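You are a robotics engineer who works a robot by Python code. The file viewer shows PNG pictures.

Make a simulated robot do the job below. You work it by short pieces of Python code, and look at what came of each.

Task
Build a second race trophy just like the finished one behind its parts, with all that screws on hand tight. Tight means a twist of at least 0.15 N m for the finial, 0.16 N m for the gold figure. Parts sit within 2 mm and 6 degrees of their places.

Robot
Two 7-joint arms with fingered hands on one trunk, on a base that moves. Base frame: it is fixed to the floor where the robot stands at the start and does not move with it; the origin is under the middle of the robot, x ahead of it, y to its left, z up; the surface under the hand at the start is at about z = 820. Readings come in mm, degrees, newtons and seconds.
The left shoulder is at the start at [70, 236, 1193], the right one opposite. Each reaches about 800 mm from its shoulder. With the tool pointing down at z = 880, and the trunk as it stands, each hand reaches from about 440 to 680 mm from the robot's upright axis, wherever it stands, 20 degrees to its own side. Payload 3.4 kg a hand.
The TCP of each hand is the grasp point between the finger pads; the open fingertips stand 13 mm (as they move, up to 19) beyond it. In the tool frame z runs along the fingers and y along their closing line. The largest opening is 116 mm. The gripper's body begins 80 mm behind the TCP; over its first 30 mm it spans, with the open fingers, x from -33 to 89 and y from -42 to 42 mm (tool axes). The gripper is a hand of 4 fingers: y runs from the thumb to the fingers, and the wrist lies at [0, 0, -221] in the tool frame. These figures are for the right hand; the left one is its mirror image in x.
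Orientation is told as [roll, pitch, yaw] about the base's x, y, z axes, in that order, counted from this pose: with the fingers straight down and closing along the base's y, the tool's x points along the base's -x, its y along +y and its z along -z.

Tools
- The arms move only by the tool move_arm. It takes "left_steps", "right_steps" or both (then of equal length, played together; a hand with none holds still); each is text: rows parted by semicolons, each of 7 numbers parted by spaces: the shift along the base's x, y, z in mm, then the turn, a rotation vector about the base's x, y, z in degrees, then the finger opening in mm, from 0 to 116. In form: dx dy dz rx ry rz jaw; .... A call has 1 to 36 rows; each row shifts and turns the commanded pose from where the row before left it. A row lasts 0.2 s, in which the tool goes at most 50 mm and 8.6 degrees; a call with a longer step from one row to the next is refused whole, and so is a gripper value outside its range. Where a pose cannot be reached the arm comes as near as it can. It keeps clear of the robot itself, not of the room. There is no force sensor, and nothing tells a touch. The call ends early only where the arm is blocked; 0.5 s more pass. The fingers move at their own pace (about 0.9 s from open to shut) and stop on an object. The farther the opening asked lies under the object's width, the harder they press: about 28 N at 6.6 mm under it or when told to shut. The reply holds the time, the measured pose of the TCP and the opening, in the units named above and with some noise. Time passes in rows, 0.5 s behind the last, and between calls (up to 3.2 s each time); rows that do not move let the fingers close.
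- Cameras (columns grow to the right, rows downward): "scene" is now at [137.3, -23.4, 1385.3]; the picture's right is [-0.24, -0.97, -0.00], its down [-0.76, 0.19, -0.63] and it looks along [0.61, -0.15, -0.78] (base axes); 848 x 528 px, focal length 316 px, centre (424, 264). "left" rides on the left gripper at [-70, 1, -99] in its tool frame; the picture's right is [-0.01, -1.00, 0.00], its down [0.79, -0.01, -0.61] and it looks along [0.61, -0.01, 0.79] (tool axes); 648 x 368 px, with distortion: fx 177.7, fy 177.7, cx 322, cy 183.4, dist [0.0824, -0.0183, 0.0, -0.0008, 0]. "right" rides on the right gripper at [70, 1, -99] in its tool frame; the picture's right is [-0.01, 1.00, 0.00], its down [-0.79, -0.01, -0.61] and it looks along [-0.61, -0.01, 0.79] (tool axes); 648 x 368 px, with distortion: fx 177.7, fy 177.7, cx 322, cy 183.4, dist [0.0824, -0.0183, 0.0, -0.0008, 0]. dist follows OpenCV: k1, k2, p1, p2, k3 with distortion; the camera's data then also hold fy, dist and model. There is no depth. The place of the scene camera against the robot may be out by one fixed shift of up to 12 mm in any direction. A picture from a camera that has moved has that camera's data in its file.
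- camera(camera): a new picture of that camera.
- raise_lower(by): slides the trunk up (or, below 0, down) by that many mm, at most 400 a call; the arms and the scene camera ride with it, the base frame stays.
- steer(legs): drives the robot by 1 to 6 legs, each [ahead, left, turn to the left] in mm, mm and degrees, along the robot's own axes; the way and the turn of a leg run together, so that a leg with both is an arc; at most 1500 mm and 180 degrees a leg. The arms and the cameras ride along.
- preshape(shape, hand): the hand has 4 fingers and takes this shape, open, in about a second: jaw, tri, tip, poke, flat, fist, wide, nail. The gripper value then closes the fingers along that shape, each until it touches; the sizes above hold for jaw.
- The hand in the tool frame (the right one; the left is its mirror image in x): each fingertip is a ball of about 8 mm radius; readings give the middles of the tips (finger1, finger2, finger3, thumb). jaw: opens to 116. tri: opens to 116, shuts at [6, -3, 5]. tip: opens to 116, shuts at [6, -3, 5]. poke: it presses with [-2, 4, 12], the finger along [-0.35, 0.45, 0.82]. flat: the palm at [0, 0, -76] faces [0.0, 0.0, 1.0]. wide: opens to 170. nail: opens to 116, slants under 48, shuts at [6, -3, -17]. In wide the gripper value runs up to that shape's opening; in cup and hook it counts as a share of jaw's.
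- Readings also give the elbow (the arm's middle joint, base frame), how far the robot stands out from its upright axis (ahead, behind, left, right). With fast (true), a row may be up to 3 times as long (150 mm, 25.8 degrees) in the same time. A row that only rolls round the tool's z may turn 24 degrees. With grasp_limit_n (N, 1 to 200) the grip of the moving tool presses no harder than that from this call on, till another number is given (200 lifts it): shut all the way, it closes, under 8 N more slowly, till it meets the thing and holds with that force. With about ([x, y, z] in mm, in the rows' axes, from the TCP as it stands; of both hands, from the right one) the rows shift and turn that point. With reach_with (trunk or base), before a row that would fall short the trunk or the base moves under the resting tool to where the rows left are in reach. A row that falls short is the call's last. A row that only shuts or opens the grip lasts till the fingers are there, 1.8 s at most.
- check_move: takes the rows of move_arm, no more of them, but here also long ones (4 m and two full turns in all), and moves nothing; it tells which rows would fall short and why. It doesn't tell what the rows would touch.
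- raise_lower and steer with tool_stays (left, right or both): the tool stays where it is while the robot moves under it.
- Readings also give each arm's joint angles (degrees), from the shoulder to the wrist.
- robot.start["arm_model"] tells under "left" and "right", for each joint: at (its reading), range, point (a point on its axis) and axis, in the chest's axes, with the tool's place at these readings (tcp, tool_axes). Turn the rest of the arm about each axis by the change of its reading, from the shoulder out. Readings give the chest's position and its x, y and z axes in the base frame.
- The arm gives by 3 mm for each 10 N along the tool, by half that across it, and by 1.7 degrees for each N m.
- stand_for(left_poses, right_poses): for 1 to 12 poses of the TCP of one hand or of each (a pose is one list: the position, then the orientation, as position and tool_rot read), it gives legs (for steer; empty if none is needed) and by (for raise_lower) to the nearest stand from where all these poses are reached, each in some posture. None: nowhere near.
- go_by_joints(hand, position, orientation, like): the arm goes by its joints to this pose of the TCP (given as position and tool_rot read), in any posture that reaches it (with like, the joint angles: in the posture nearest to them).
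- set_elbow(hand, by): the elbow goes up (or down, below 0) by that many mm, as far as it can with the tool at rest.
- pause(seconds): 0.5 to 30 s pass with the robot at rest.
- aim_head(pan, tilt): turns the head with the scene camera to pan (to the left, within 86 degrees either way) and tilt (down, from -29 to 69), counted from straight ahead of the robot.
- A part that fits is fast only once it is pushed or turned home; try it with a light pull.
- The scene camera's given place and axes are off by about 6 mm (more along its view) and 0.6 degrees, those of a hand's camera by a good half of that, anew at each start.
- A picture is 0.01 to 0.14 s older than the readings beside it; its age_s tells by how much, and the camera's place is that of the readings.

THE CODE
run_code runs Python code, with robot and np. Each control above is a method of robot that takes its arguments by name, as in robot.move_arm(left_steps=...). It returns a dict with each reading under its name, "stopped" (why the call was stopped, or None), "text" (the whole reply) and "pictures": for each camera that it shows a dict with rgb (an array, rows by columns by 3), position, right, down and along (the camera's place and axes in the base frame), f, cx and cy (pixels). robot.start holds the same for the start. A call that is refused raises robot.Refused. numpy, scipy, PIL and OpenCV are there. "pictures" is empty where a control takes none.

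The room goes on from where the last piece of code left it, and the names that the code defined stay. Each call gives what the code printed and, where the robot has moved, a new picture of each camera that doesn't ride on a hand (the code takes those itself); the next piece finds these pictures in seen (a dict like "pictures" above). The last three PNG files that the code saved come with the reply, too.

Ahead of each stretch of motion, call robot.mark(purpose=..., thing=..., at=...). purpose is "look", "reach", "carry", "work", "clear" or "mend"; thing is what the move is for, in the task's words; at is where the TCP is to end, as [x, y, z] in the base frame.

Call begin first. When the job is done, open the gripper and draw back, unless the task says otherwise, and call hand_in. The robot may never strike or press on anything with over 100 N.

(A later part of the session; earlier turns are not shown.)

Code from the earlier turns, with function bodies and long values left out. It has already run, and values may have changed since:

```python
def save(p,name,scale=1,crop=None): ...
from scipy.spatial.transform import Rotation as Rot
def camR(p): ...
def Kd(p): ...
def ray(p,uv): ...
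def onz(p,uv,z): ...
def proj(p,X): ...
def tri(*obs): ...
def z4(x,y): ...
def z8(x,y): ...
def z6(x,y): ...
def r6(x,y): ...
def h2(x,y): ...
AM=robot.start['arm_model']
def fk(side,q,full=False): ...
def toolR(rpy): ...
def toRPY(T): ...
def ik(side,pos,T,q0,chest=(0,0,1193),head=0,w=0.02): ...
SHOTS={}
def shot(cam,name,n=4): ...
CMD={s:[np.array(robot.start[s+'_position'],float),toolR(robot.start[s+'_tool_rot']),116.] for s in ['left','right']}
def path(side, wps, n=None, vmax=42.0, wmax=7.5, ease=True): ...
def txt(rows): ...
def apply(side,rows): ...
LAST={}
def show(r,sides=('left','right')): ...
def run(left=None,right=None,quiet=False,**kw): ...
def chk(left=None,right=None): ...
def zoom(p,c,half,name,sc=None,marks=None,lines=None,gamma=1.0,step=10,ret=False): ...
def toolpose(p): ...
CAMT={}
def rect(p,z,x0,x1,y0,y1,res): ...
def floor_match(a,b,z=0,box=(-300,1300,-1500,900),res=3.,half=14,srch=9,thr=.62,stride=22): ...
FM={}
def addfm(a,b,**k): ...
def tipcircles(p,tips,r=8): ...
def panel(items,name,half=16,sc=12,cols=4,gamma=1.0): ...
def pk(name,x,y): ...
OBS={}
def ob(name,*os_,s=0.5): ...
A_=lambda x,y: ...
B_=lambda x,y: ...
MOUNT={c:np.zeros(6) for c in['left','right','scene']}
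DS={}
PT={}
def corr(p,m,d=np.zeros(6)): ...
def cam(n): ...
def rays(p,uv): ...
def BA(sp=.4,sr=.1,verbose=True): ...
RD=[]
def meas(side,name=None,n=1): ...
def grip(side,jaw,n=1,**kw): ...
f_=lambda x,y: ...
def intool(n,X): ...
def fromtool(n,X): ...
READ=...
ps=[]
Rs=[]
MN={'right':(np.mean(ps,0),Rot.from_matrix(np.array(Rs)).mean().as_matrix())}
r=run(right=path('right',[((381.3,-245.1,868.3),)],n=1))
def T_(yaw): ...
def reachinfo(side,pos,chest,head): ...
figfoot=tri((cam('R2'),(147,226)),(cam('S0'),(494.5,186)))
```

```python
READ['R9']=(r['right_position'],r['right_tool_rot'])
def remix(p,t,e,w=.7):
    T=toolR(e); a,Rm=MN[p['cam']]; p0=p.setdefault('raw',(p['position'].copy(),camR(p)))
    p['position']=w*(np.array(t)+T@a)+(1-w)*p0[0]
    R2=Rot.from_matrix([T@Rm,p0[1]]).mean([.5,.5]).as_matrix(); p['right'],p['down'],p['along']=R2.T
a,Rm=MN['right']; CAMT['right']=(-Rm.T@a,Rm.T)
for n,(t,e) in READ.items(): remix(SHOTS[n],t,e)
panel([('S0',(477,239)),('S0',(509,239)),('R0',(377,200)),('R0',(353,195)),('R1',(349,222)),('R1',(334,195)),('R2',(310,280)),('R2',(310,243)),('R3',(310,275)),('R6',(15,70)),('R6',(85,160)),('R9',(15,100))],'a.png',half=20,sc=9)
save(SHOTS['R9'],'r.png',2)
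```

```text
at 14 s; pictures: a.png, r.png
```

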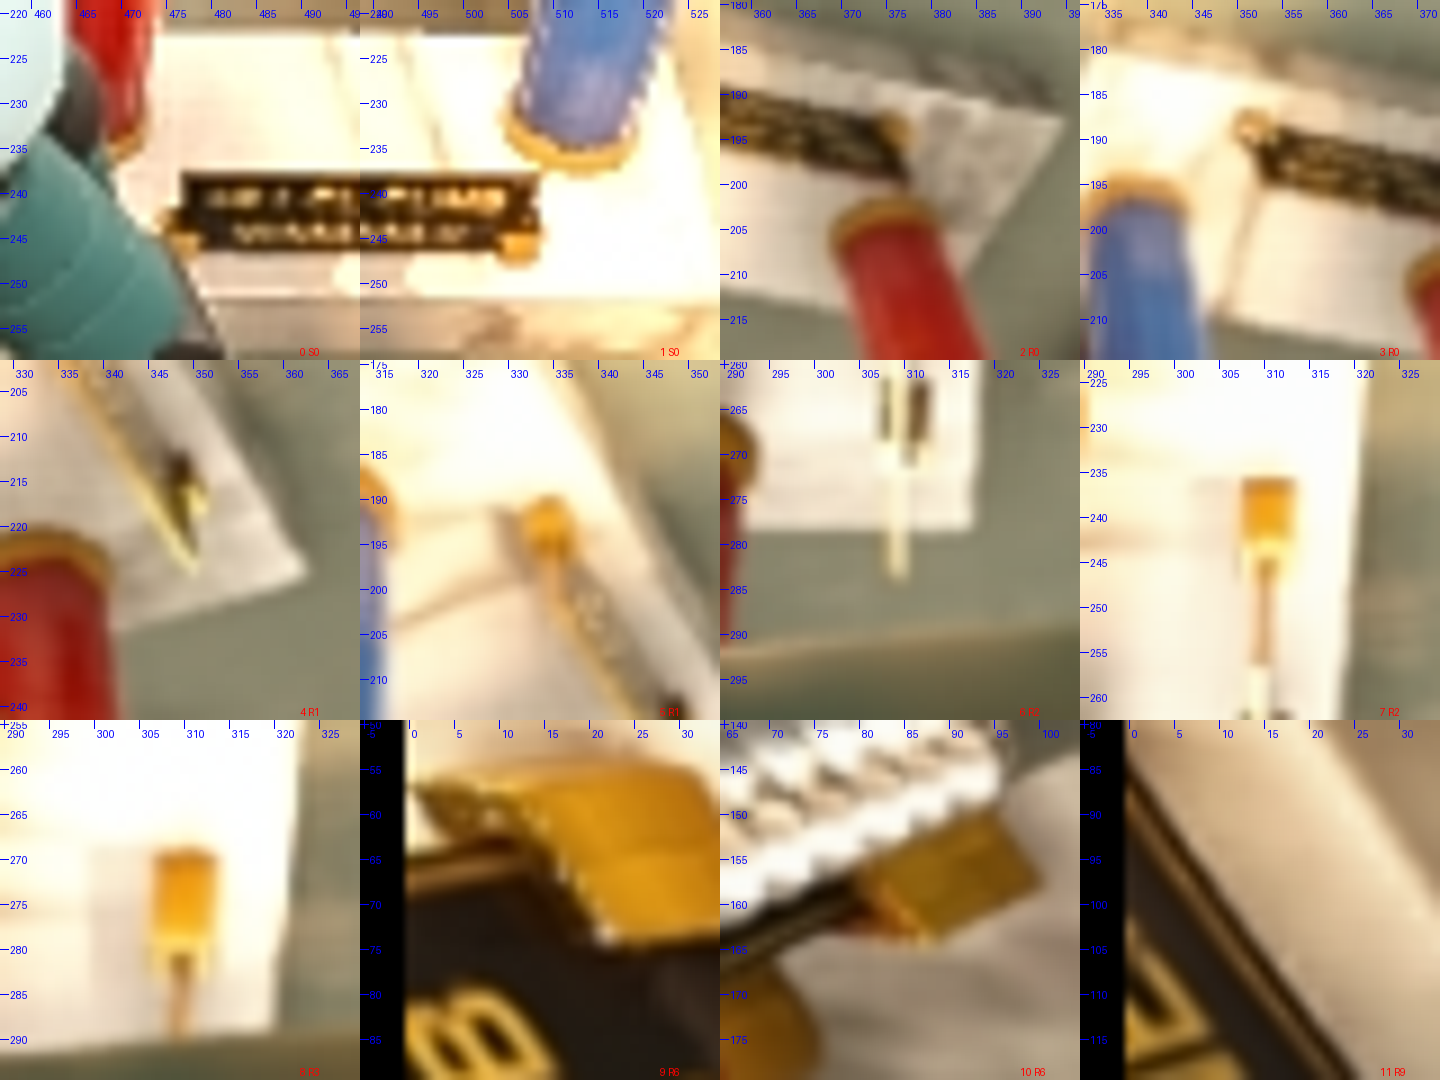

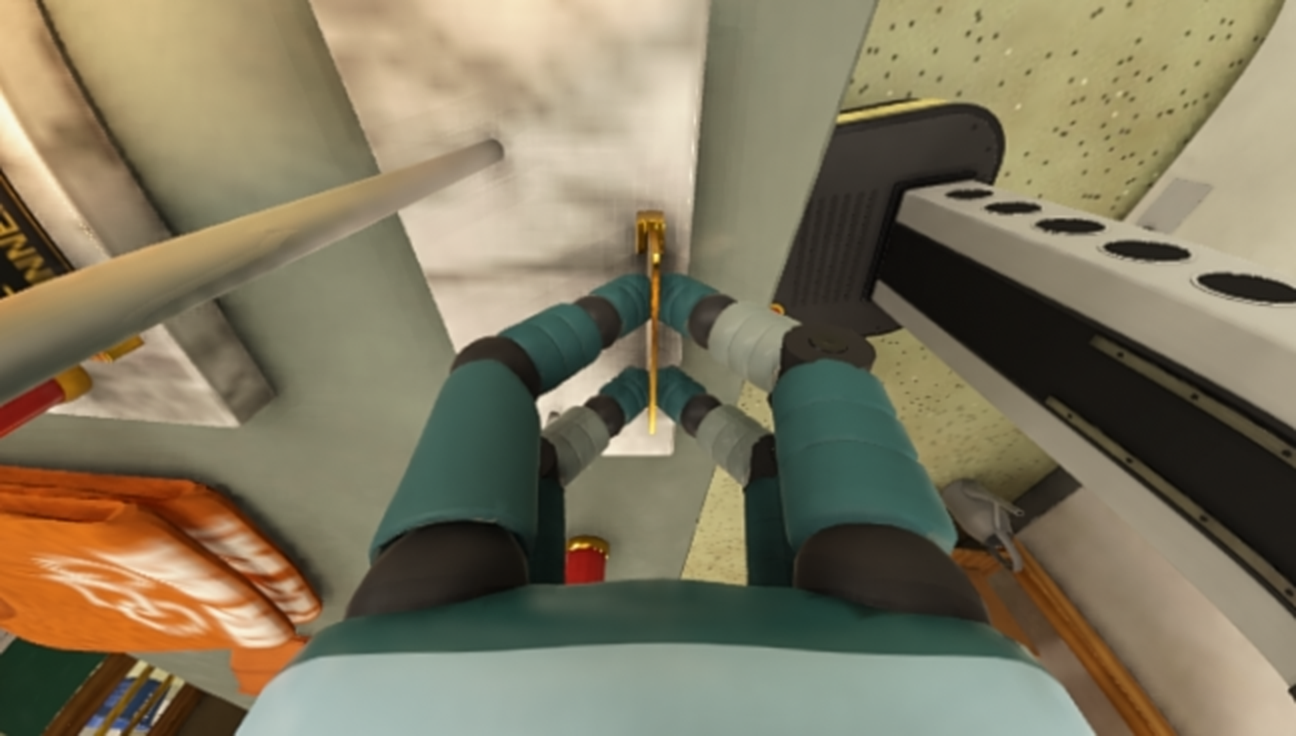

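```python
ob('mnpTL',A_(180,172),A_(910,182),A_(195,574),A_(897,578))
ob('mnpTR',A_(541,171),A_(1253,183),A_(1260,665))
ob('modelFL',A_(1066,119),A_(309,574),A_(974,530),A_(275,1030),('R6',h2(277,393)),('R9',h2(240,427)),s=.7)
ob('baseFL',('R9',(336,227)),('R8',(335.8,225.1)),s=.6)
ob('rodRfoot',('R9',h2(494,151)))
addfm('R9','R6');addfm('R9','R0');addfm('R8','R6')
DS.clear(); BA(sp=.4)
for k in['npTR','npTL']: print(k,fromtool('R9',intool('R3',PT[k])))
```

```text
R9 R6 17 [-0.9 11.6] [8.8 9.8]
R8 R6 15 [-2.4 12.1] [7.3 9.1]
left [-1.58, 2.19, 2.54, 0.05, 0.13, 0.23] sd [1.26, 1.1, 1.23, 0.13, 0.13, 0.14]
right [-0.72, 0.23, 0.6, 0.05, -0.06, 0.19] sd [0.45, 0.48, 0.96, 0.1, 0.11, 0.11]
scene [5.15, 5.01, 8.49, 0.4, 0.13, 0.29] sd [1.07, 1.24, 1.35, 0.11, 0.12, 0.12]
L0 [-0.1, 0.03, -0.05, -0.02, 0.0, -0.0]
R0 [0.11, 0.02, 0.05, -0.16, -0.08, -0.01]
R1 [0.09, 0.06, 0.05, -0.02, -0.02, -0.07]
R2 [0.02, 0.22, -0.15, -0.11, 0.02, -0.01]
R3 [-0.17, -0.17, 0.02, 0.06, 0.05, 0.01]
R6 [-0.04, 0.05, -0.34, -0.23, 0.01, -0.06]
R8 [-0.03, -0.06, 0.18, 0.06, 0.14, 0.04]
R9 [0.14, -0.13, -0.13, 0.12, 0.07, 0.16]
S0 [0.03, -0.02, 0.02, -0.0, 0.01, 0.0]
S2 [-0.04, 0.01, 0.05, 0.0, -0.01, -0.01]
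screwF [ 501.3 -466.2  827.4] {'R0': [-0.1, 0.0], 'R1': [-0.2, 0.2], 'R2': [-0.1, 0.0], 'R3': [0.3, -0.1], 'S0': [-0.1, 0.0]}
npTR [ 504.2 -503.3  855.4] {'R0': [-0.4, -0.3], 'R1': [0.5, 0.9], 'R2': [-0.3, 0.4], 'R3': [-0.1, -0.8], 'S0': [0.1, -0.1]}
npTL [ 519.4 -433.2  857.1] {'R0': [0.1, -0.0], 'R1': [0.1, 0.3], 'R2': [0.1, -0.4], 'R3': [0.2, -0.2], 'S0': [-0.1, -0.5]}
tableFR [ 271.  -479.4  820.4] {'L0': [0.2, -0.4], 'R0': [0.0, -0.1], 'R2': [0.6, 0.2], 'S0': [-0.2, 0.2]}
baseFR [ 355.2 -328.5  843.4] {'L0': [-0.7, 0.2], 'R0': [0.1, 0.6], 'R1': [0.1, 0.1], 'R6': [0.4, -1.8], 'S0': [-0.1, -0.1]}
blueTop [ 693.3 -384.4  919.1] {'R0': [-0.1, 0.6], 'R1': [-0.1, -0.3], 'R2': [1.5, -0.1], 'S0': [0.2, -0.7]}
modelFR [ 533.6 -374.1  842.3] {'R0': [0.0, -0.1], 'R1': [-0.7, -0.2], 'R2': [0.0, 0.4], 'R3': [0.3, 0.3], 'S0': [-0.1, -0.0]}
clipR [ 374.9 -278.7  850.9] {'L0': [0.2, -0.1], 'R0': [-0.4, -0.2], 'R1': [0.2, 0.4], 'R6': [0.2, 0.8], 'S0': [-0.1, -0.1]}
clipL [ 383.3 -210.2  852.3] {'L0': [0.3, 0.3], 'R0': [0.1, 0.2], 'S0': [-0.3, -0.0]}
screwB [ 522.1 -470.1  826.8] {'R2': [-0.4, 0.1], 'R3': [-0.0, 0.0]}
baseBR [ 448.8 -338.8  845. ] {'R0': [0.2, 0.3], 'R6': [-1.9, 1.3], 'S0': [0.6, 0.9]}
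baseFL [ 376.8 -158.2  843.8] {'L0': [-0.2, -0.7], 'R0': [0.0, 0.3], 'R6': [0.2, 0.6], 'R8': [0.2, 0.8], 'R9': [-0.8, -0.3], 'S0': [0.6, 0.3]}
rodRfoot [ 417.2 -305.   846.4] {'L0': [0.1, 0.4], 'R0': [-0.1, -0.1], 'R6': [-0.2, 1.0], 'R9': [-0.6, -0.2], 'S0': [0.0, 0.1]}
rodRtop [ 417.9 -304.7  969. ] {'L0': [-1.1, 0.6], 'R0': [0.8, 1.4], 'R6': [0.7, -0.3], 'S0': [0.5, -0.6]}
rodLfoot [ 432.1 -196.8  844.4] {'L0': [0.3, -0.5], 'S0': [0.0, -0.2]}
mnpTL [ 578.7 -260.1  873.2] {'R0': [0.2, 0.7], 'R1': [0.3, -0.2], 'R2': [0.5, -0.4], 'S0': [0.1, -0.3]}
mnpTR [ 560.3 -328.6  872.7] {'R0': [0.2, 0.3], 'R2': [-0.0, 0.3], 'S0': [0.3, 0.2]}
modelFL [ 582.5 -204.9  835.1] {'R0': [-0.6, -0.8], 'R1': [-1.1, -1.2], 'R2': [-1.1, -3.3], 'R3': [-2.8, 15.4], 'R6': [4.9, -0.7], 'R9': [4.9, -3.7]}
{('R0', 'R1'): np.float64(0.09), ('R0', 'S0'): np.float64(0.08), ('R0', 'S2'): np.float64(0.09), ('R0', 'L0'): np.float64(0.07), ('R1', 'L0'): np.float64(0.05), ('R2', 'S0'): np.float64(0.3), ('R2', 'S2'): np.float64(0.27), ('R2', 'L0'): np.float64(0.17), ('S0', 'S2'): np.float64(0.04), ('S0', 'L0'): np.float64(0.04), ('S2', 'L0'): np.float64(0.05), ('R9', 'R6'): np.float64(0.83), ('R8', 'R6'): np.float64(0.77), 'tips': [[-2.0, -0.4], [-0.4, -0.2], [-0.2, -0.0], [-1.6, 0.0]]}
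npTR [ 374.9 -279.7  871.4]
npTL [ 382.8 -208.4  873. ]
at 14 s; pictures: none, as the robot has not moved
```

```python
for k in[('R9','R6'),('R8','R6')]: FM.pop(k,None)
OBS['modelFL'].pop('R3'); OBS['modelFL'].pop('R6'); OBS['modelFL'].pop('R9')
DS.clear(); BA(sp=.4,verbose=False)
for k in PT: print(k,PT[k])
print({c:np.round(m,2).tolist() for c,m in MOUNT.items()})
print(fromtool('R9',intool('R3',(PT['npTR']+PT['npTL'])/2)))
tg={'right':[(693,-384,905),(693,-384,1000),(418,-305,1065),(418,-305,930),(700,-510,833),(418,-305,965),(780,-386,912),(780,-386,940),(425,-251,1050)],
    'left':[(457,-17,905),(457,-17,1060),(432,-197,1065),(432,-197,930),(572,170,833),(425,-251,980),(502,-128,833),(432,-197,965)]}
for st in [(92,-200,15),(110,-190,10),(147,-144,0),(75,-225,20)]:
    print(st)
    for s in tg: print('  ',s,[int(reachinfo(s,p,(st[0]+3,st[1],1193),st[2])) for p in tg[s]])
print(robot.stand_for(right_poses=[list(p)+[0,0,30] for p in tg['right'][2:]],left_poses=[list(p)+[0,0,-30] for p in tg['left'][2:7]])['text'])
```

```text
screwF [ 501.6 -466.2  827.5]
npTR [ 504.3 -503.5  856.5]
npTL [ 519.7 -433.2  857.2]
tableFR [ 271.7 -479.4  819.6]
baseFR [ 355.8 -328.2  843.3]
blueTop [ 694.8 -384.3  919.1]
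modelFR [ 534.  -374.   841.9]
clipR [ 375.3 -278.8  850.3]
clipL [ 383.9 -210.1  851.4]
screwB [ 522.3 -469.8  826.1]
baseBR [ 449.5 -339.3  842.7]
baseFL [ 377.3 -157.9  843.3]
rodRfoot [ 417.9 -305.2  845.4]
rodRtop [ 418.5 -304.9  969.2]
rodLfoot [ 432.1 -196.4  844.3]
mnpTL [ 579.6 -259.9  873.2]
mnpTR [ 560.8 -328.6  872.4]
modelFL [ 580.3 -206.2  841.6]
{'left': [-2.03, 2.39, 2.48, 0.12, 0.15, 0.21], 'right': [-0.82, 0.25, 0.73, 0.03, -0.16, 0.14], 'scene': [5.19, 5.59, 7.91, 0.49, 0.1, 0.3]}
[ 379.7 -244.4  872.7]
(92, -200, 15)
   right [476, 473, 241, 226, 508, 223, 562, 559, 270]
   left [369, 373, 422, 413, 508, 440, 459, 411]
(110, -190, 10)
   right [477, 473, 242, 227, 508, 223, 563, 560, 270]
   left [332, 337, 397, 388, 469, 418, 429, 386]
(147, -144, 0)
   right [479, 476, 233, 217, 518, 213, 565, 563, 256]
   left [271, 277, 371, 362, 388, 400, 385, 359]
(75, -225, 20)
   right [476, 473, 247, 232, 504, 228, 562, 559, 277]
   left [403, 407, 439, 431, 550, 453, 485, 429]
legs: None
by: None
at 14 s; pictures: scene
```

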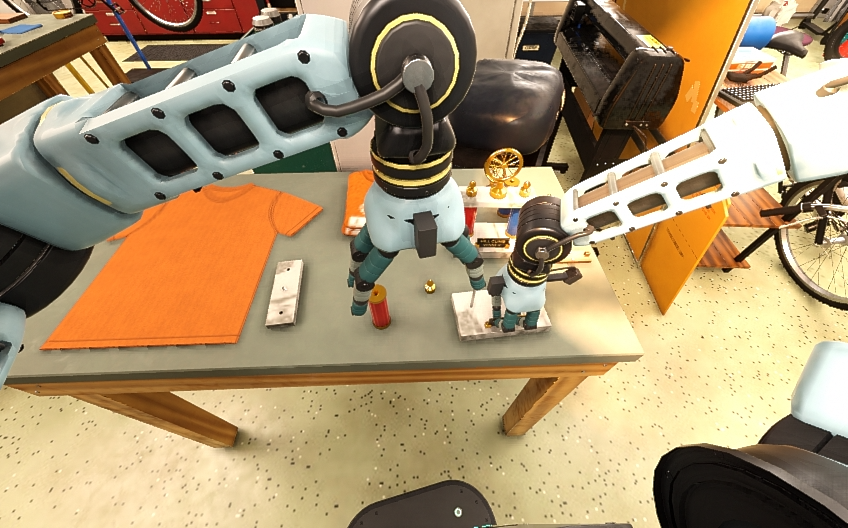

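```python
def emu(side,wps,st,pre=()):
    Rz=Rot.from_euler('z',-(st[2]-.2),degrees=True).as_matrix(); out=list(pre)
    for p,yaw in wps: out.append((Rz@(np.array(p,float)-[st[0],st[1],0])+[-2.1,-.4,0],yaw-(st[2]-.2)))
    rows=[];pp,T,_=CMD[side]; y0=toRPY(T)[2]
    for p,yaw in out: rows.append(np.r_[np.array(p)-pp,0,0,yaw-y0,40]); pp=np.array(p,float);y0=yaw
    print(side,st,robot.check_move(**{side+'_steps':txt(rows)})['text'])
st=(92,-200,15)
pre=[((380,-245,960),83),((469,-374,1090),40)]
emu('right',[((693,-384,1000),30),((693,-384,905),30),((680,-440,1070),30),((418,-305,1070),60),((418,-305,930),60),((418,-305,1000),60),((700,-510,950),30),((700,-510,833),30),((700,-510,1000),30),((418,-305,990),150),((418,-305,965),150),((418,-305,965),0),((418,-305,965),-90),((600,-450,1080),0),((780,-386,980),30),((780,-386,912),30),((780,-386,960),30),((700,-480,1070),30),((425,-251,1070),150),((425,-251,1045),0),((425,-251,1045),-90)],st,pre)
```

```text
right (92, -200, 15) right hand would fall short: row 7, 8, 12, 13, 14, 15, 16, 17, 18, 19, 23 (row 7: joint 4 at its end (1 is at the shoulder); short by 117.0 mm and 0.0 degrees; another posture of the arm reaches the last pose; with reach_with the robot looks for a place from which the rows are in reach)
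right fingertips at the last pose, as now bent (base frame): [[316.0, -118.0, 1042.0], [306.0, -155.0, 1042.0], [295.0, -152.0, 1042.0], [306.0, -115.0, 1042.0]]
at 14 s; pictures: scene
```

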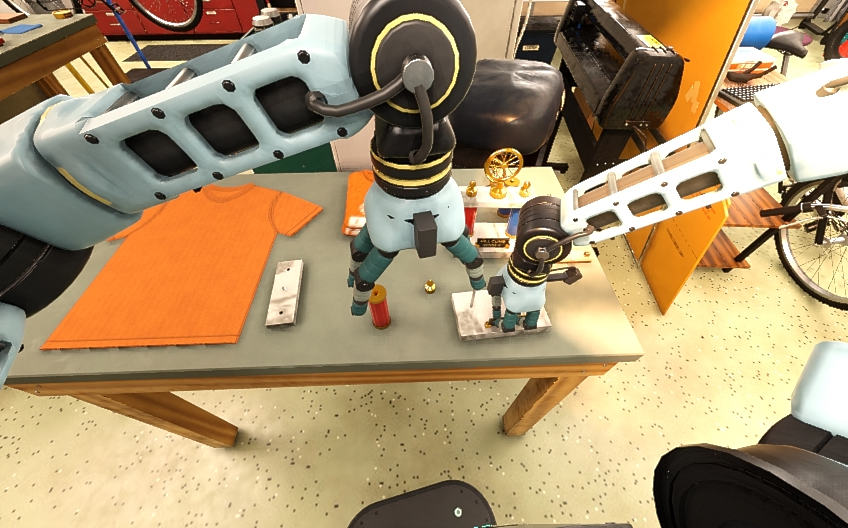

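```python
print([onz(cam('L0'),h2(*q),208)[:2] for q in[(617,178),(535,225),(700,225),(550,192),(685,192)]])
st=(55,-205,10)
pre=[((380,-245,960),83),((500,-340,1090),40)]
emu('right',[((694,-384,1000),30),((694,-384,905),30),((694,-384,960),30),((660,-450,1070),30),((418,-305,1070),60),((418,-305,930),60),((418,-305,1000),60),((700,-510,950),30),((700,-510,833),30),((700,-510,900),30),((418,-305,990),150),((418,-305,965),150),((418,-305,965),0),((418,-305,965),-90)],st,pre)
emu('left',[((457,-17,1000),0),((457,-17,905),0),((457,-17,1065),0),((432,-197,1065),0),((432,-197,930),0),((432,-197,1000),0),((572,170,950),-7),((572,170,833),-7),((572,170,1000),-7),((425,-251,990),83),((425,-251,950),83),((425,-251,1000),83),((502,-128,1000),0),((502,-128,833),0),((502,-128,1000),0),((432,-197,965),90),((432,-197,965),-90)],st)
st=(110,-195,10)
emu('right',[((780,-386,1000),30),((780,-386,912),30),((780,-386,960),30),((700,-480,1070),30),((425,-251,1070),150),((425,-251,1045),0),((425,-251,1045),-90)],st,pre)
```

```text
[array([240.2,  -4. ]), array([128.7, 215.5]), array([ 133.6, -218.2]), array([207. , 163.5]), array([ 211.1, -172.3])]
right (55, -205, 10) right hand would fall short: row 3, 4, 5, 8, 9, 11, 12, 14, 15, 16 (row 3: joint 1, 2 at its end (1 is at the shoulder); short by 7.0 mm and 1.0 degrees; the last pose is in reach with the trunk moved by -50.0 mm; with reach_with the robot looks for a place from which the rows are in reach)
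right fingertips at the last pose, as now bent (base frame): [[346.0, -143.0, 962.0], [340.0, -181.0, 962.0], [328.0, -178.0, 962.0], [336.0, -141.0, 962.0]]
left (55, -205, 10) every row is in reach
left fingertips at the last pose, as now bent (base frame): [[431.0, -86.0, 960.0], [437.0, -49.0, 960.0], [307.0, -26.0, 960.0], [301.0, -63.0, 960.0]]
right (110, -195, 10) right hand would fall short: row 3, 4, 5, 6, 7, 8, 9 (row 3: joint 1, 2 at its end (1 is at the shoulder); short by 34.0 mm and 4.0 degrees; the last pose is in reach with the trunk moved by -300.0 mm; with reach_with the robot looks for a place from which the rows are in reach)
right fingertips at the last pose, as now bent (base frame): [[307.0, -92.0, 1042.0], [300.0, -129.0, 1042.0], [288.0, -127.0, 1042.0], [296.0, -90.0, 1042.0]]
at 14 s; pictures: scene
```

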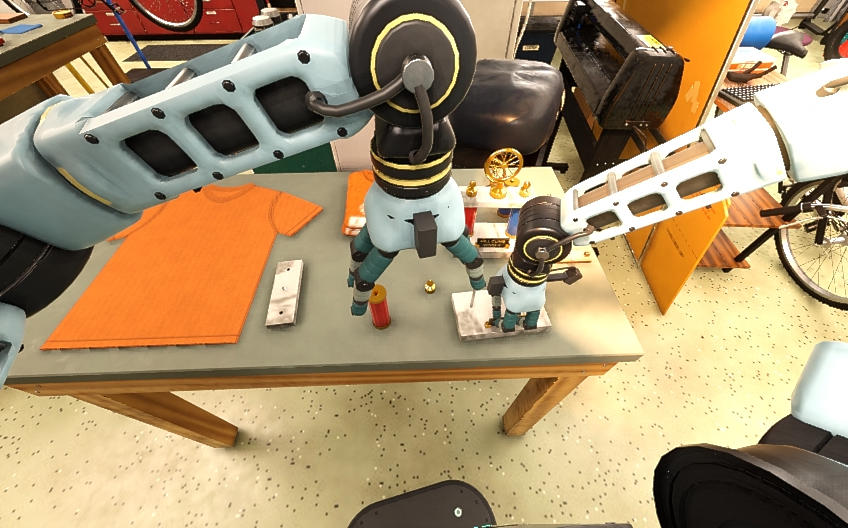

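```python
def sols(side,pos,yaw,st,cz=1193,N=40,seed=0):
    rng=np.random.default_rng(seed); rg=np.array(AM[side]['range']); out=[]
    for i in range(N):
        q,e=ik(side,pos,T_(yaw),rng.uniform(rg[:,0],rg[:,1]),chest=(st[0]+4,st[1]-1,cz),head=st[2],w=.003)
        if e<1:
            pts=fk(side,q,True)[2]; out.append(np.r_[q,pts[3],np.min(np.minimum(q-rg[:,0],rg[:,1]-q)[:6])])
    out=np.array(out); return out[np.argsort(out[:,9])] if len(out) else out
np.set_printoptions(precision=0)
st=(55,-205,10)
for pos in[(694,-384,905),(418,-305,965),(418,-305,1070)]:
    print(pos); print(sols('right',pos,60,st,N=30))
np.set_printoptions(precision=1)
```

```text
(694, -384, 905)
[[  53.   14.  -13.   58. -161.  109.   43.  298. -293. -138.    3.]
 [  54.   18.  -20.   58. -152.  107.   47.  297. -308. -131.    8.]
 [  55.   19.  -24.   58.   32. -106. -132.  297. -315. -128.    9.]
 [  59.   26.  -39.   58.   47. -102. -126.  297. -339. -109.   13.]
 [  65.  -19.   53.   58.  126.   99.   12.  316. -166.  -97.    4.]
 [  96.  -22.  116.   58.   72.   73.    8.  331. -156.   14.    1.]
 [  96.  -22.  116.   58.   72.   73.    8.  331. -156.   14.    1.]
 [  97.  -21.  120.   58. -112.  -71. -171.  331. -159.   21.    2.]
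 [ 106.  -15.  140.   58.   48.   63.   14.  333. -183.   52.    7.]
 [ 107.   24. -146.   58.  -46.   63.   54.  319. -332.   56.    1.]
 [ 107.   24. -146.   58.  -46.   63.   54.  319. -332.   56.    1.]
 [ 107.  -12.  146.   58. -138.  -61. -164.  333. -193.   60.    1.]]
(418, -305, 965)
[[  47.   47.  -48.  134. -106.  114.  113.  228. -420. -123.    1.]
 [  47.   47.  -48.  134. -106.  114.  113.  228. -420. -123.    1.]
 [  47.   47.  -48.  134.   74. -114.  -67.  228. -420. -123.    1.]
 [  56.   52.  -57.  134.   78. -107.  -65.  233. -434.  -91.    8.]
 [ -65.  126.   63.  134.   96.  -75.  -64.  238. -439.   67.    1.]
 [ -58.  129.   56.  134.  -81.   71.  116.  237. -432.   89.    8.]
 [ -52.  132.   50.  134.  -78.   66.  115.  235. -423.  109.   10.]
 [ -46.  136.   44.  134.  -75.   62.  113.  233. -411.  131.   10.]
 [ -43.  138.   41.  134.  -73.   59.  113.  231. -404.  143.    9.]
 [ 144.   35. -146.  134.  -66.   51.  109.  225. -378.  175.    1.]
 [ 144.   35. -146.  134.  -66.   51.  109.  225. -378.  175.    1.]
 [ -35.  146.   33.  134.  -65.   50.  108.  223. -374.  179.    1.]]
(418, -305, 1070)
[[  76.   49.  -55.  130.  -81.  114.  120.  262. -426.  -29.    1.]
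 [  76.   49.  -55.  130.  -81.  114.  120.  262. -426.  -29.    1.]
 [  76.   49.  -55.  130.   99. -114.  -60.  262. -427.  -29.    1.]
 [  79.   51.  -58.  130.  100. -112.  -60.  259. -430.  -20.    3.]
 [ -62.  124.   81.  130.  112.  -91.  -66.  226. -444.   82.    4.]
 [ -46.  127.   65.  130.  -63.   83.  110.  210. -436.  121.   14.]
 [ -34.  132.   53.  130.  -57.   76.  106.  193. -422.  157.   14.]
 [ -31.  133.   50.  130.  -56.   74.  105.  189. -418.  165.   14.]
 [ -30.  134.   49.  130.  -55.   73.  104.  186. -416.  170.   13.]
 [ -16.  146.   34.  130.  -43.   62.   94.  156. -373.  220.    1.]
 [ 164.   34. -146.  130.  -43.   62.   94.  156. -373.  221.    1.]
 [ 164.   34. -146.  130.  -43.   62.   94.  156. -373.  221.    1.]]
at 14 s; pictures: none, as the robot has not moved
```

```python
robot.mark(purpose='clear',thing='name plate',at=[370,-450,1110])
rows=np.vstack([[[0,0,0,0,0,0,18],[0,0,1.5,0,0,0,24]]]); run(right=rows,quiet=True)
r=run(right=path('right',[((379,-245,905),None,24)],n=2))
p=meas('right','R10',8); READ['R10']=(r['right_position'],r['right_tool_rot']); remix(p,*READ['R10'])
zoom('R10',(324,160),(45,70),'b.png',step=5,sc=8)
rows=path('right',[((372,-250,985),None,40),((365,-330,1060),(0,0,65),55),((360,-470,1115),(0,0,35),70)])
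chk(right=rows); r=run(right=rows)
shot('scene','S10',8); zoom('S10',(503,305),(70,55),'a.png')
qa=np.array(r['right_joint angles'])
for B,yaw in[((500,-350,1125),20),((450,-450,1125),20)]:
  for j3 in(-60,-80,-100):
    qb,e=ik('right',B,T_(yaw),[90,45,j3,100,-70,100,100],chest=(3,-1,1193))
    tr=np.array([fk('right',qa+(qb-qa)*s)[0]+[3,-1,1193] for s in np.linspace(0,1,7)])
    print(B,qb,round(e,1),tr.round().astype(int).tolist())
```

```text
right [378.0, -243.5, 904.3] [0.0, -0.1, 83.4] open 24.0 | cmd [ 379. -245.  905.] [ 0.   0.  83.7] q [-43.1, 133.6, 22.4, 126.5, -78.9, 49.7, 64.0]
t 16.7 chest [2.4, -1.8, 1192.7]
right cam-implied [ 376.8 -245.   904.9] [-0.03, -0.15, 83.38] reading [ 378.  -243.5  904.3] [0.0, -0.1, 83.4]
b.png u=278.5+x/8, v=89.5+y/8
every row is in reach
right fingertips at the last pose, as now bent (base frame): [[332.0, -465.0, 1111.0], [363.0, -443.0, 1111.0], [386.0, -476.0, 1112.0], [355.0, -497.0, 1111.0]]
right [360.5, -471.6, 1117.1] [0.4, -0.3, 35.1] open 69.9 | cmd [ 360. -470. 1115.] [ 0.  0. 35.] q [23.2, 112.7, -12.3, 104.6, -66.3, 95.9, 63.9]
t 19.3 chest [2.4, -2.4, 1192.4]
a.png u=432.5+x/7, v=249.5+y/7
(500, -350, 1125) [ 96.5  57.1 -71.7  83.2 -89.  114.   96.9] 0.0 [[359, -468, 1120], [366, -477, 1099], [385, -467, 1080], [412, -444, 1069], [444, -413, 1072], [474, -380, 1091], [500, -350, 1125]]
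(500, -350, 1125) [102.5  57.9 -80.3  83.2 -85.3 110.9  96.8] 0.0 [[359, -468, 1120], [365, -476, 1097], [385, -464, 1076], [413, -439, 1066], [445, -406, 1070], [475, -375, 1089], [500, -350, 1125]]
(500, -350, 1125) [110.7  58.2 -91.8  83.2 -80.6 107.   96.3] 0.0 [[359, -468, 1120], [365, -474, 1094], [386, -459, 1072], [415, -429, 1061], [448, -396, 1066], [477, -367, 1087], [500, -350, 1125]]
(450, -450, 1125) [101.7  72.9 -77.4  85.9 -88.  114.   83.8] 0.0 [[359, -468, 1120], [358, -486, 1107], [366, -490, 1093], [383, -484, 1083], [405, -472, 1084], [429, -459, 1098], [450, -450, 1125]]
(450, -450, 1125) [101.7  72.9 -77.4  85.9 -88.  114.   83.8] 0.0 [[359, -468, 1120], [358, -486, 1107], [366, -490, 1093], [383, -484, 1083], [405, -472, 1084], [429, -459, 1098], [450, -450, 1125]]
(450, -450, 1125) [110.9  73.2 -88.9  85.9 -85.1 111.6  83.7] 0.0 [[359, -468, 1120], [357, -486, 1105], [366, -488, 1088], [384, -479, 1078], [407, -466, 1079], [431, -454, 1094], [450, -450, 1125]]
at 19 s; pictures: scene, b.png, a.png
```

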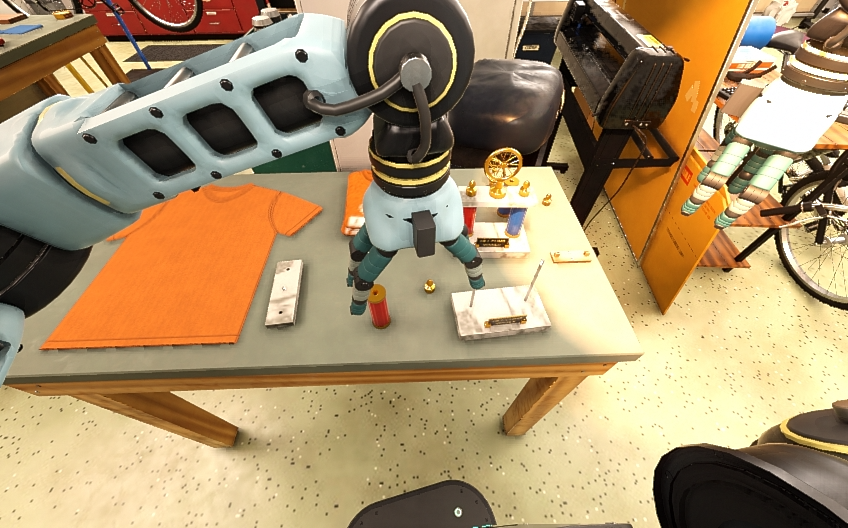

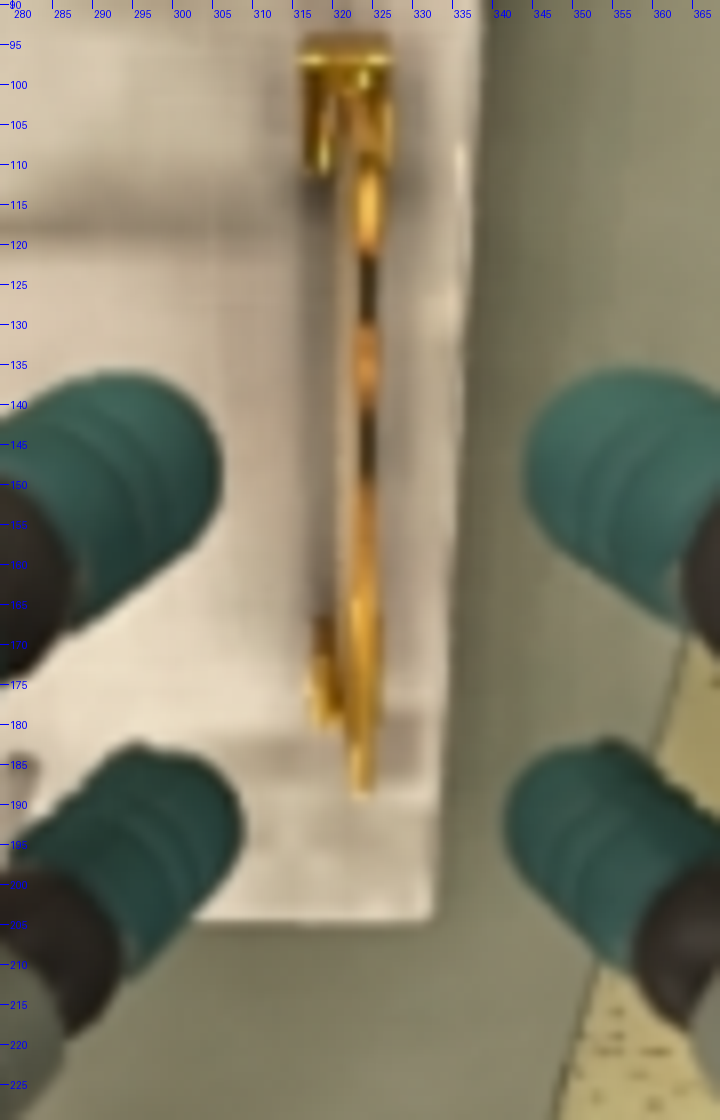

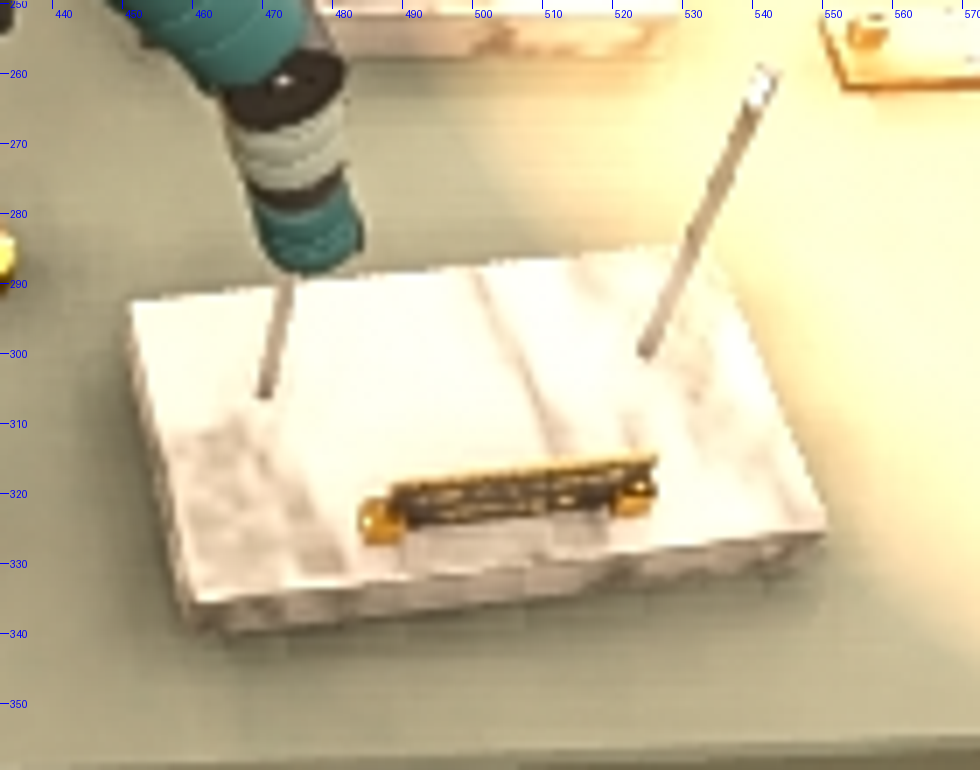

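```python
def sync(r,sides=('left','right')):
    for s in sides: CMD[s]=[np.array(r[s+'_position'],float),toolR(r[s+'_tool_rot']),CMD[s][2]]
qb,e=ik('right',(520,-335,1100),T_(20),[105,55,-95,85,-80,102,95],chest=(3,-1,1193)); print(qb,e)
robot.mark(purpose='reach',thing='blue column',at=[520,-335,1100])
r=robot.go_by_joints(hand='right',position=[520,-335,1100],orientation=[0,0,20],like=[float(v) for v in qb])
CMD['right']=[np.array([520,-335,1100.]),T_(20),70]; show(r); print(r['right_elbow'])
st=(55,-205,10)
def emu2(side,wps,st):
    emu(side,wps,st)
emu('right',[((694,-384,1000),30),((694,-384,905),30),((694,-384,960),30),((660,-450,1070),30),((418,-305,1070),60),((418,-305,930),60),((418,-305,1000),60),((700,-510,950),30),((700,-510,833),30),((700,-510,900),30),((418,-305,990),150),((418,-305,965),150),((418,-305,965),0),((418,-305,965),-30)],st)
emu('right',[((780,-386,1000),30),((780,-386,912),30),((780,-386,960),30),((700,-480,1070),30),((425,-251,1070),150),((425,-251,1045),0)],(120,-180,10))
```

```text
[108.3  54.6 -93.7  80.5 -81.2 102.9  96.6] 0.0007196536329140902
left [342.4, -68.1, 1096.0] [0.1, 0.1, 0.1] open 115.9 | cmd [ 342.5  -68.1 1095.9] [0.1 0.  0.1] q [96.4, 3.5, -73.6, 97.7, -81.2, 105.7, 6.3]
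right [520.7, -336.5, 1100.5] [0.1, 0.0, 19.9] open 70.0 | cmd [ 520. -335. 1100.] [ 0.  0. 20.] q [108.5, 54.9, -93.3, 81.3, -81.1, 103.2, 97.3]
t 21.9 chest [4.0, -1.5, 1192.5]
[240.9, -443.6, 1247.8]
right (55, -205, 10) right hand would fall short: row 6, 7, 12, 13, 14 (row 6: the arm would meet the other arm; short by 41.0 mm and 0.0 degrees; the last pose is in reach with the trunk moved by -50.0 mm; with reach_with the robot looks for a place from which the rows are in reach)
right fingertips at the last pose, as now bent (base frame): [[352.0, -116.0, 960.0], [381.0, -140.0, 960.0], [326.0, -206.0, 960.0], [296.0, -182.0, 960.0]]
right (120, -180, 10) every row is in reach
right fingertips at the last pose, as now bent (base frame): [[275.0, -77.0, 1040.0], [312.0, -83.0, 1040.0], [298.0, -168.0, 1040.0], [260.0, -161.0, 1040.0]]
at 22 s; pictures: scene
```

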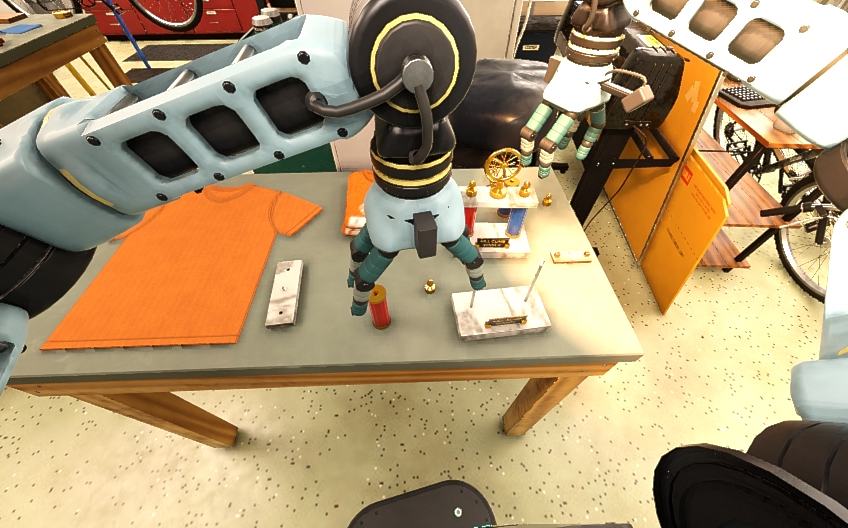

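```python
def hshot(side,name,n=10):
    p=shot(side,name,n); t,e=LAST[side+'_position'],LAST[side+'_tool_rot']; T=toolR(e)
    RD.append((side,T.T@(p['position']-np.array(t)),T.T@camR(p))); READ[name]=(t,e); p['tips']=np.array(LAST[side+'_fingertips']); p['open']=LAST[side+'_opening']
    if side in MN: remix(p,t,e)
    return p
hshot('right','R11'); hshot('left','L11')
robot.mark(purpose='reach',thing='blue column',at=[625,-445,1100])
r=robot.steer(legs=[[40,-209,9.8]]); 
print(r['robot x, y, heading']); sync(r); show(r)
hshot('right','R12'); hshot('left','L12'); shot('scene','S12',8)
save(SHOTS['R12'],'r.png',2); save(SHOTS['L12'],'l.png',2)
```

```text
[58.8, -206.5, 9.4]
left [405.2, -218.5, 1095.3] [0.2, 0.1, 9.5] open 115.9 | cmd [ 405.2 -218.5 1095.3] [0.2 0.1 9.5] q [96.4, 3.5, -73.6, 97.7, -81.2, 105.7, 6.3]
right [625.6, -452.3, 1100.2] [0.3, -0.1, 29.3] open 70.0 | cmd [ 625.6 -452.3 1100.2] [ 0.3 -0.1 29.3] q [108.5, 55.0, -93.2, 81.3, -81.1, 103.1, 97.2]
t 24.1 chest [61.0, -208.7, 1193.9]
at 24 s; pictures: scene, r.png, l.png
```

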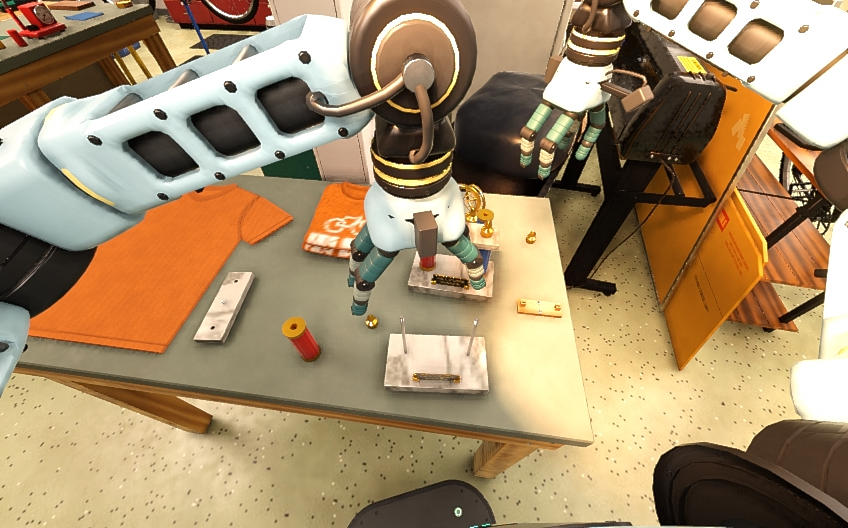

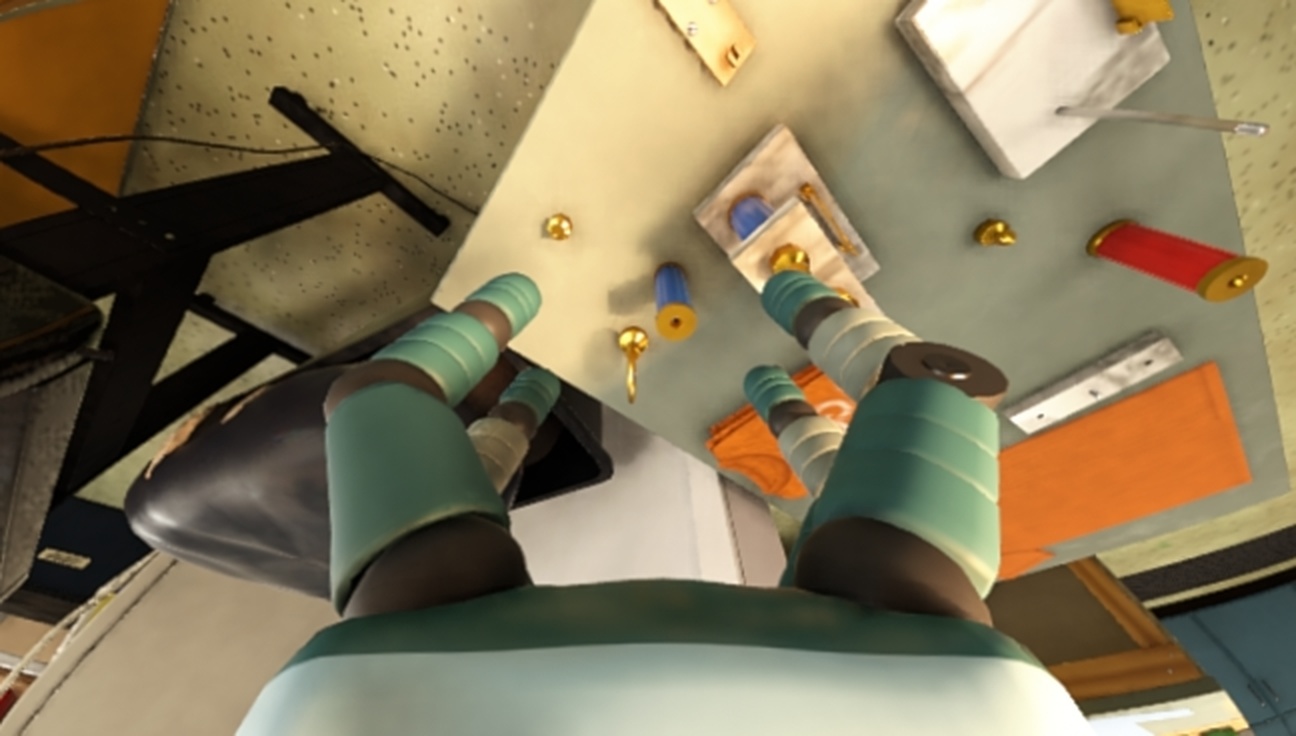

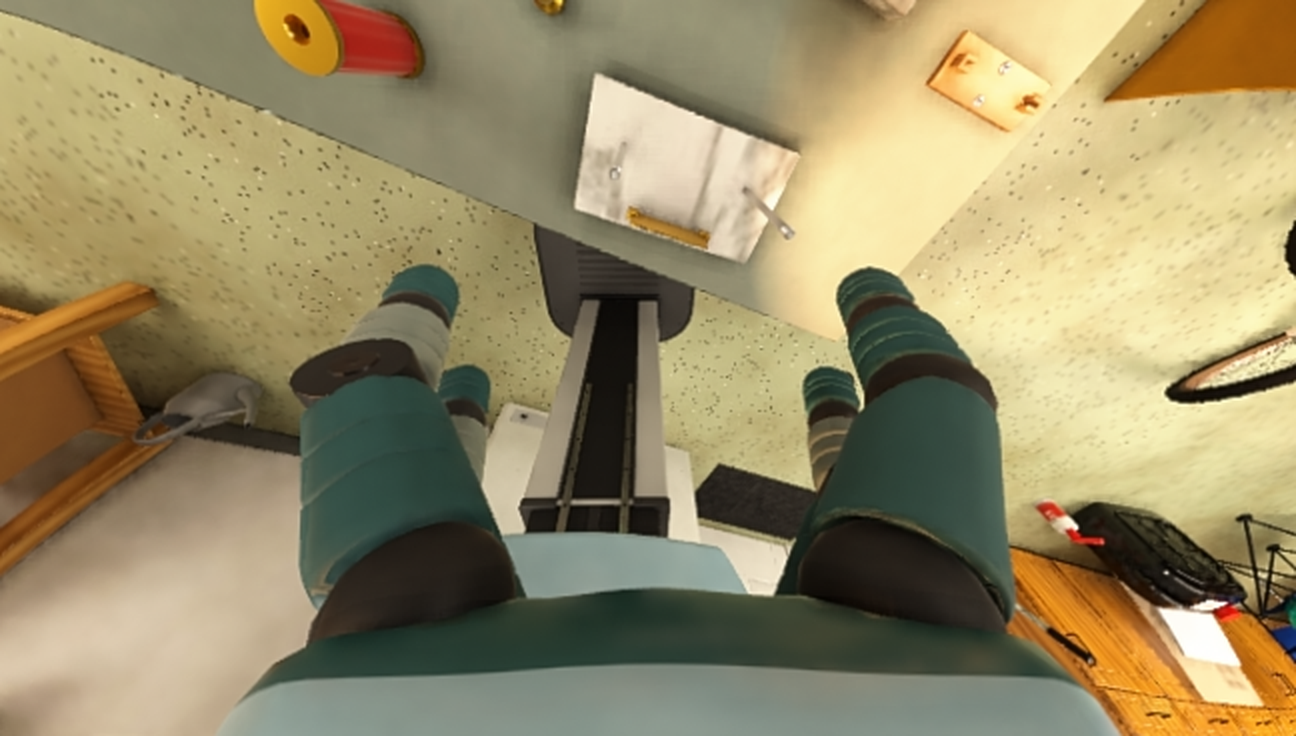

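```python
shot('left','L12',16); save(SHOTS['R11'],'r.png',2)
pm=lambda n,X:(n,X,proj(cam(n),X))
items=[pm('L12',PT[k]) for k in['baseFR','baseBR','baseFL','rodRtop','screwF']]+[('L12',(299,37)),('L12',(307,82)),('L12',(148,16)),pm('R12',PT['blueTop']),pm('R12',PT['modelFR']),pm('R12',PT['screwF']),('R12',(509,88))]
panel(items,'a.png',half=20,sc=9)
items=[('R12',(533,56)),('R12',(626,65)),('R12',(619,139)),pm('R12',PT['baseBR']),('S12',(403,320)),('S12',(475,324)),('S12',(406,353)),('S12',(469,354)),('S12',(294,327)),pm('S12',PT['screwF']),pm('S12',PT['baseFR']),pm('S12',PT['baseFL'])]
panel(items,'b.png',half=20,sc=9)
```

```text
at 24 s; pictures: r.png, a.png, b.png
```

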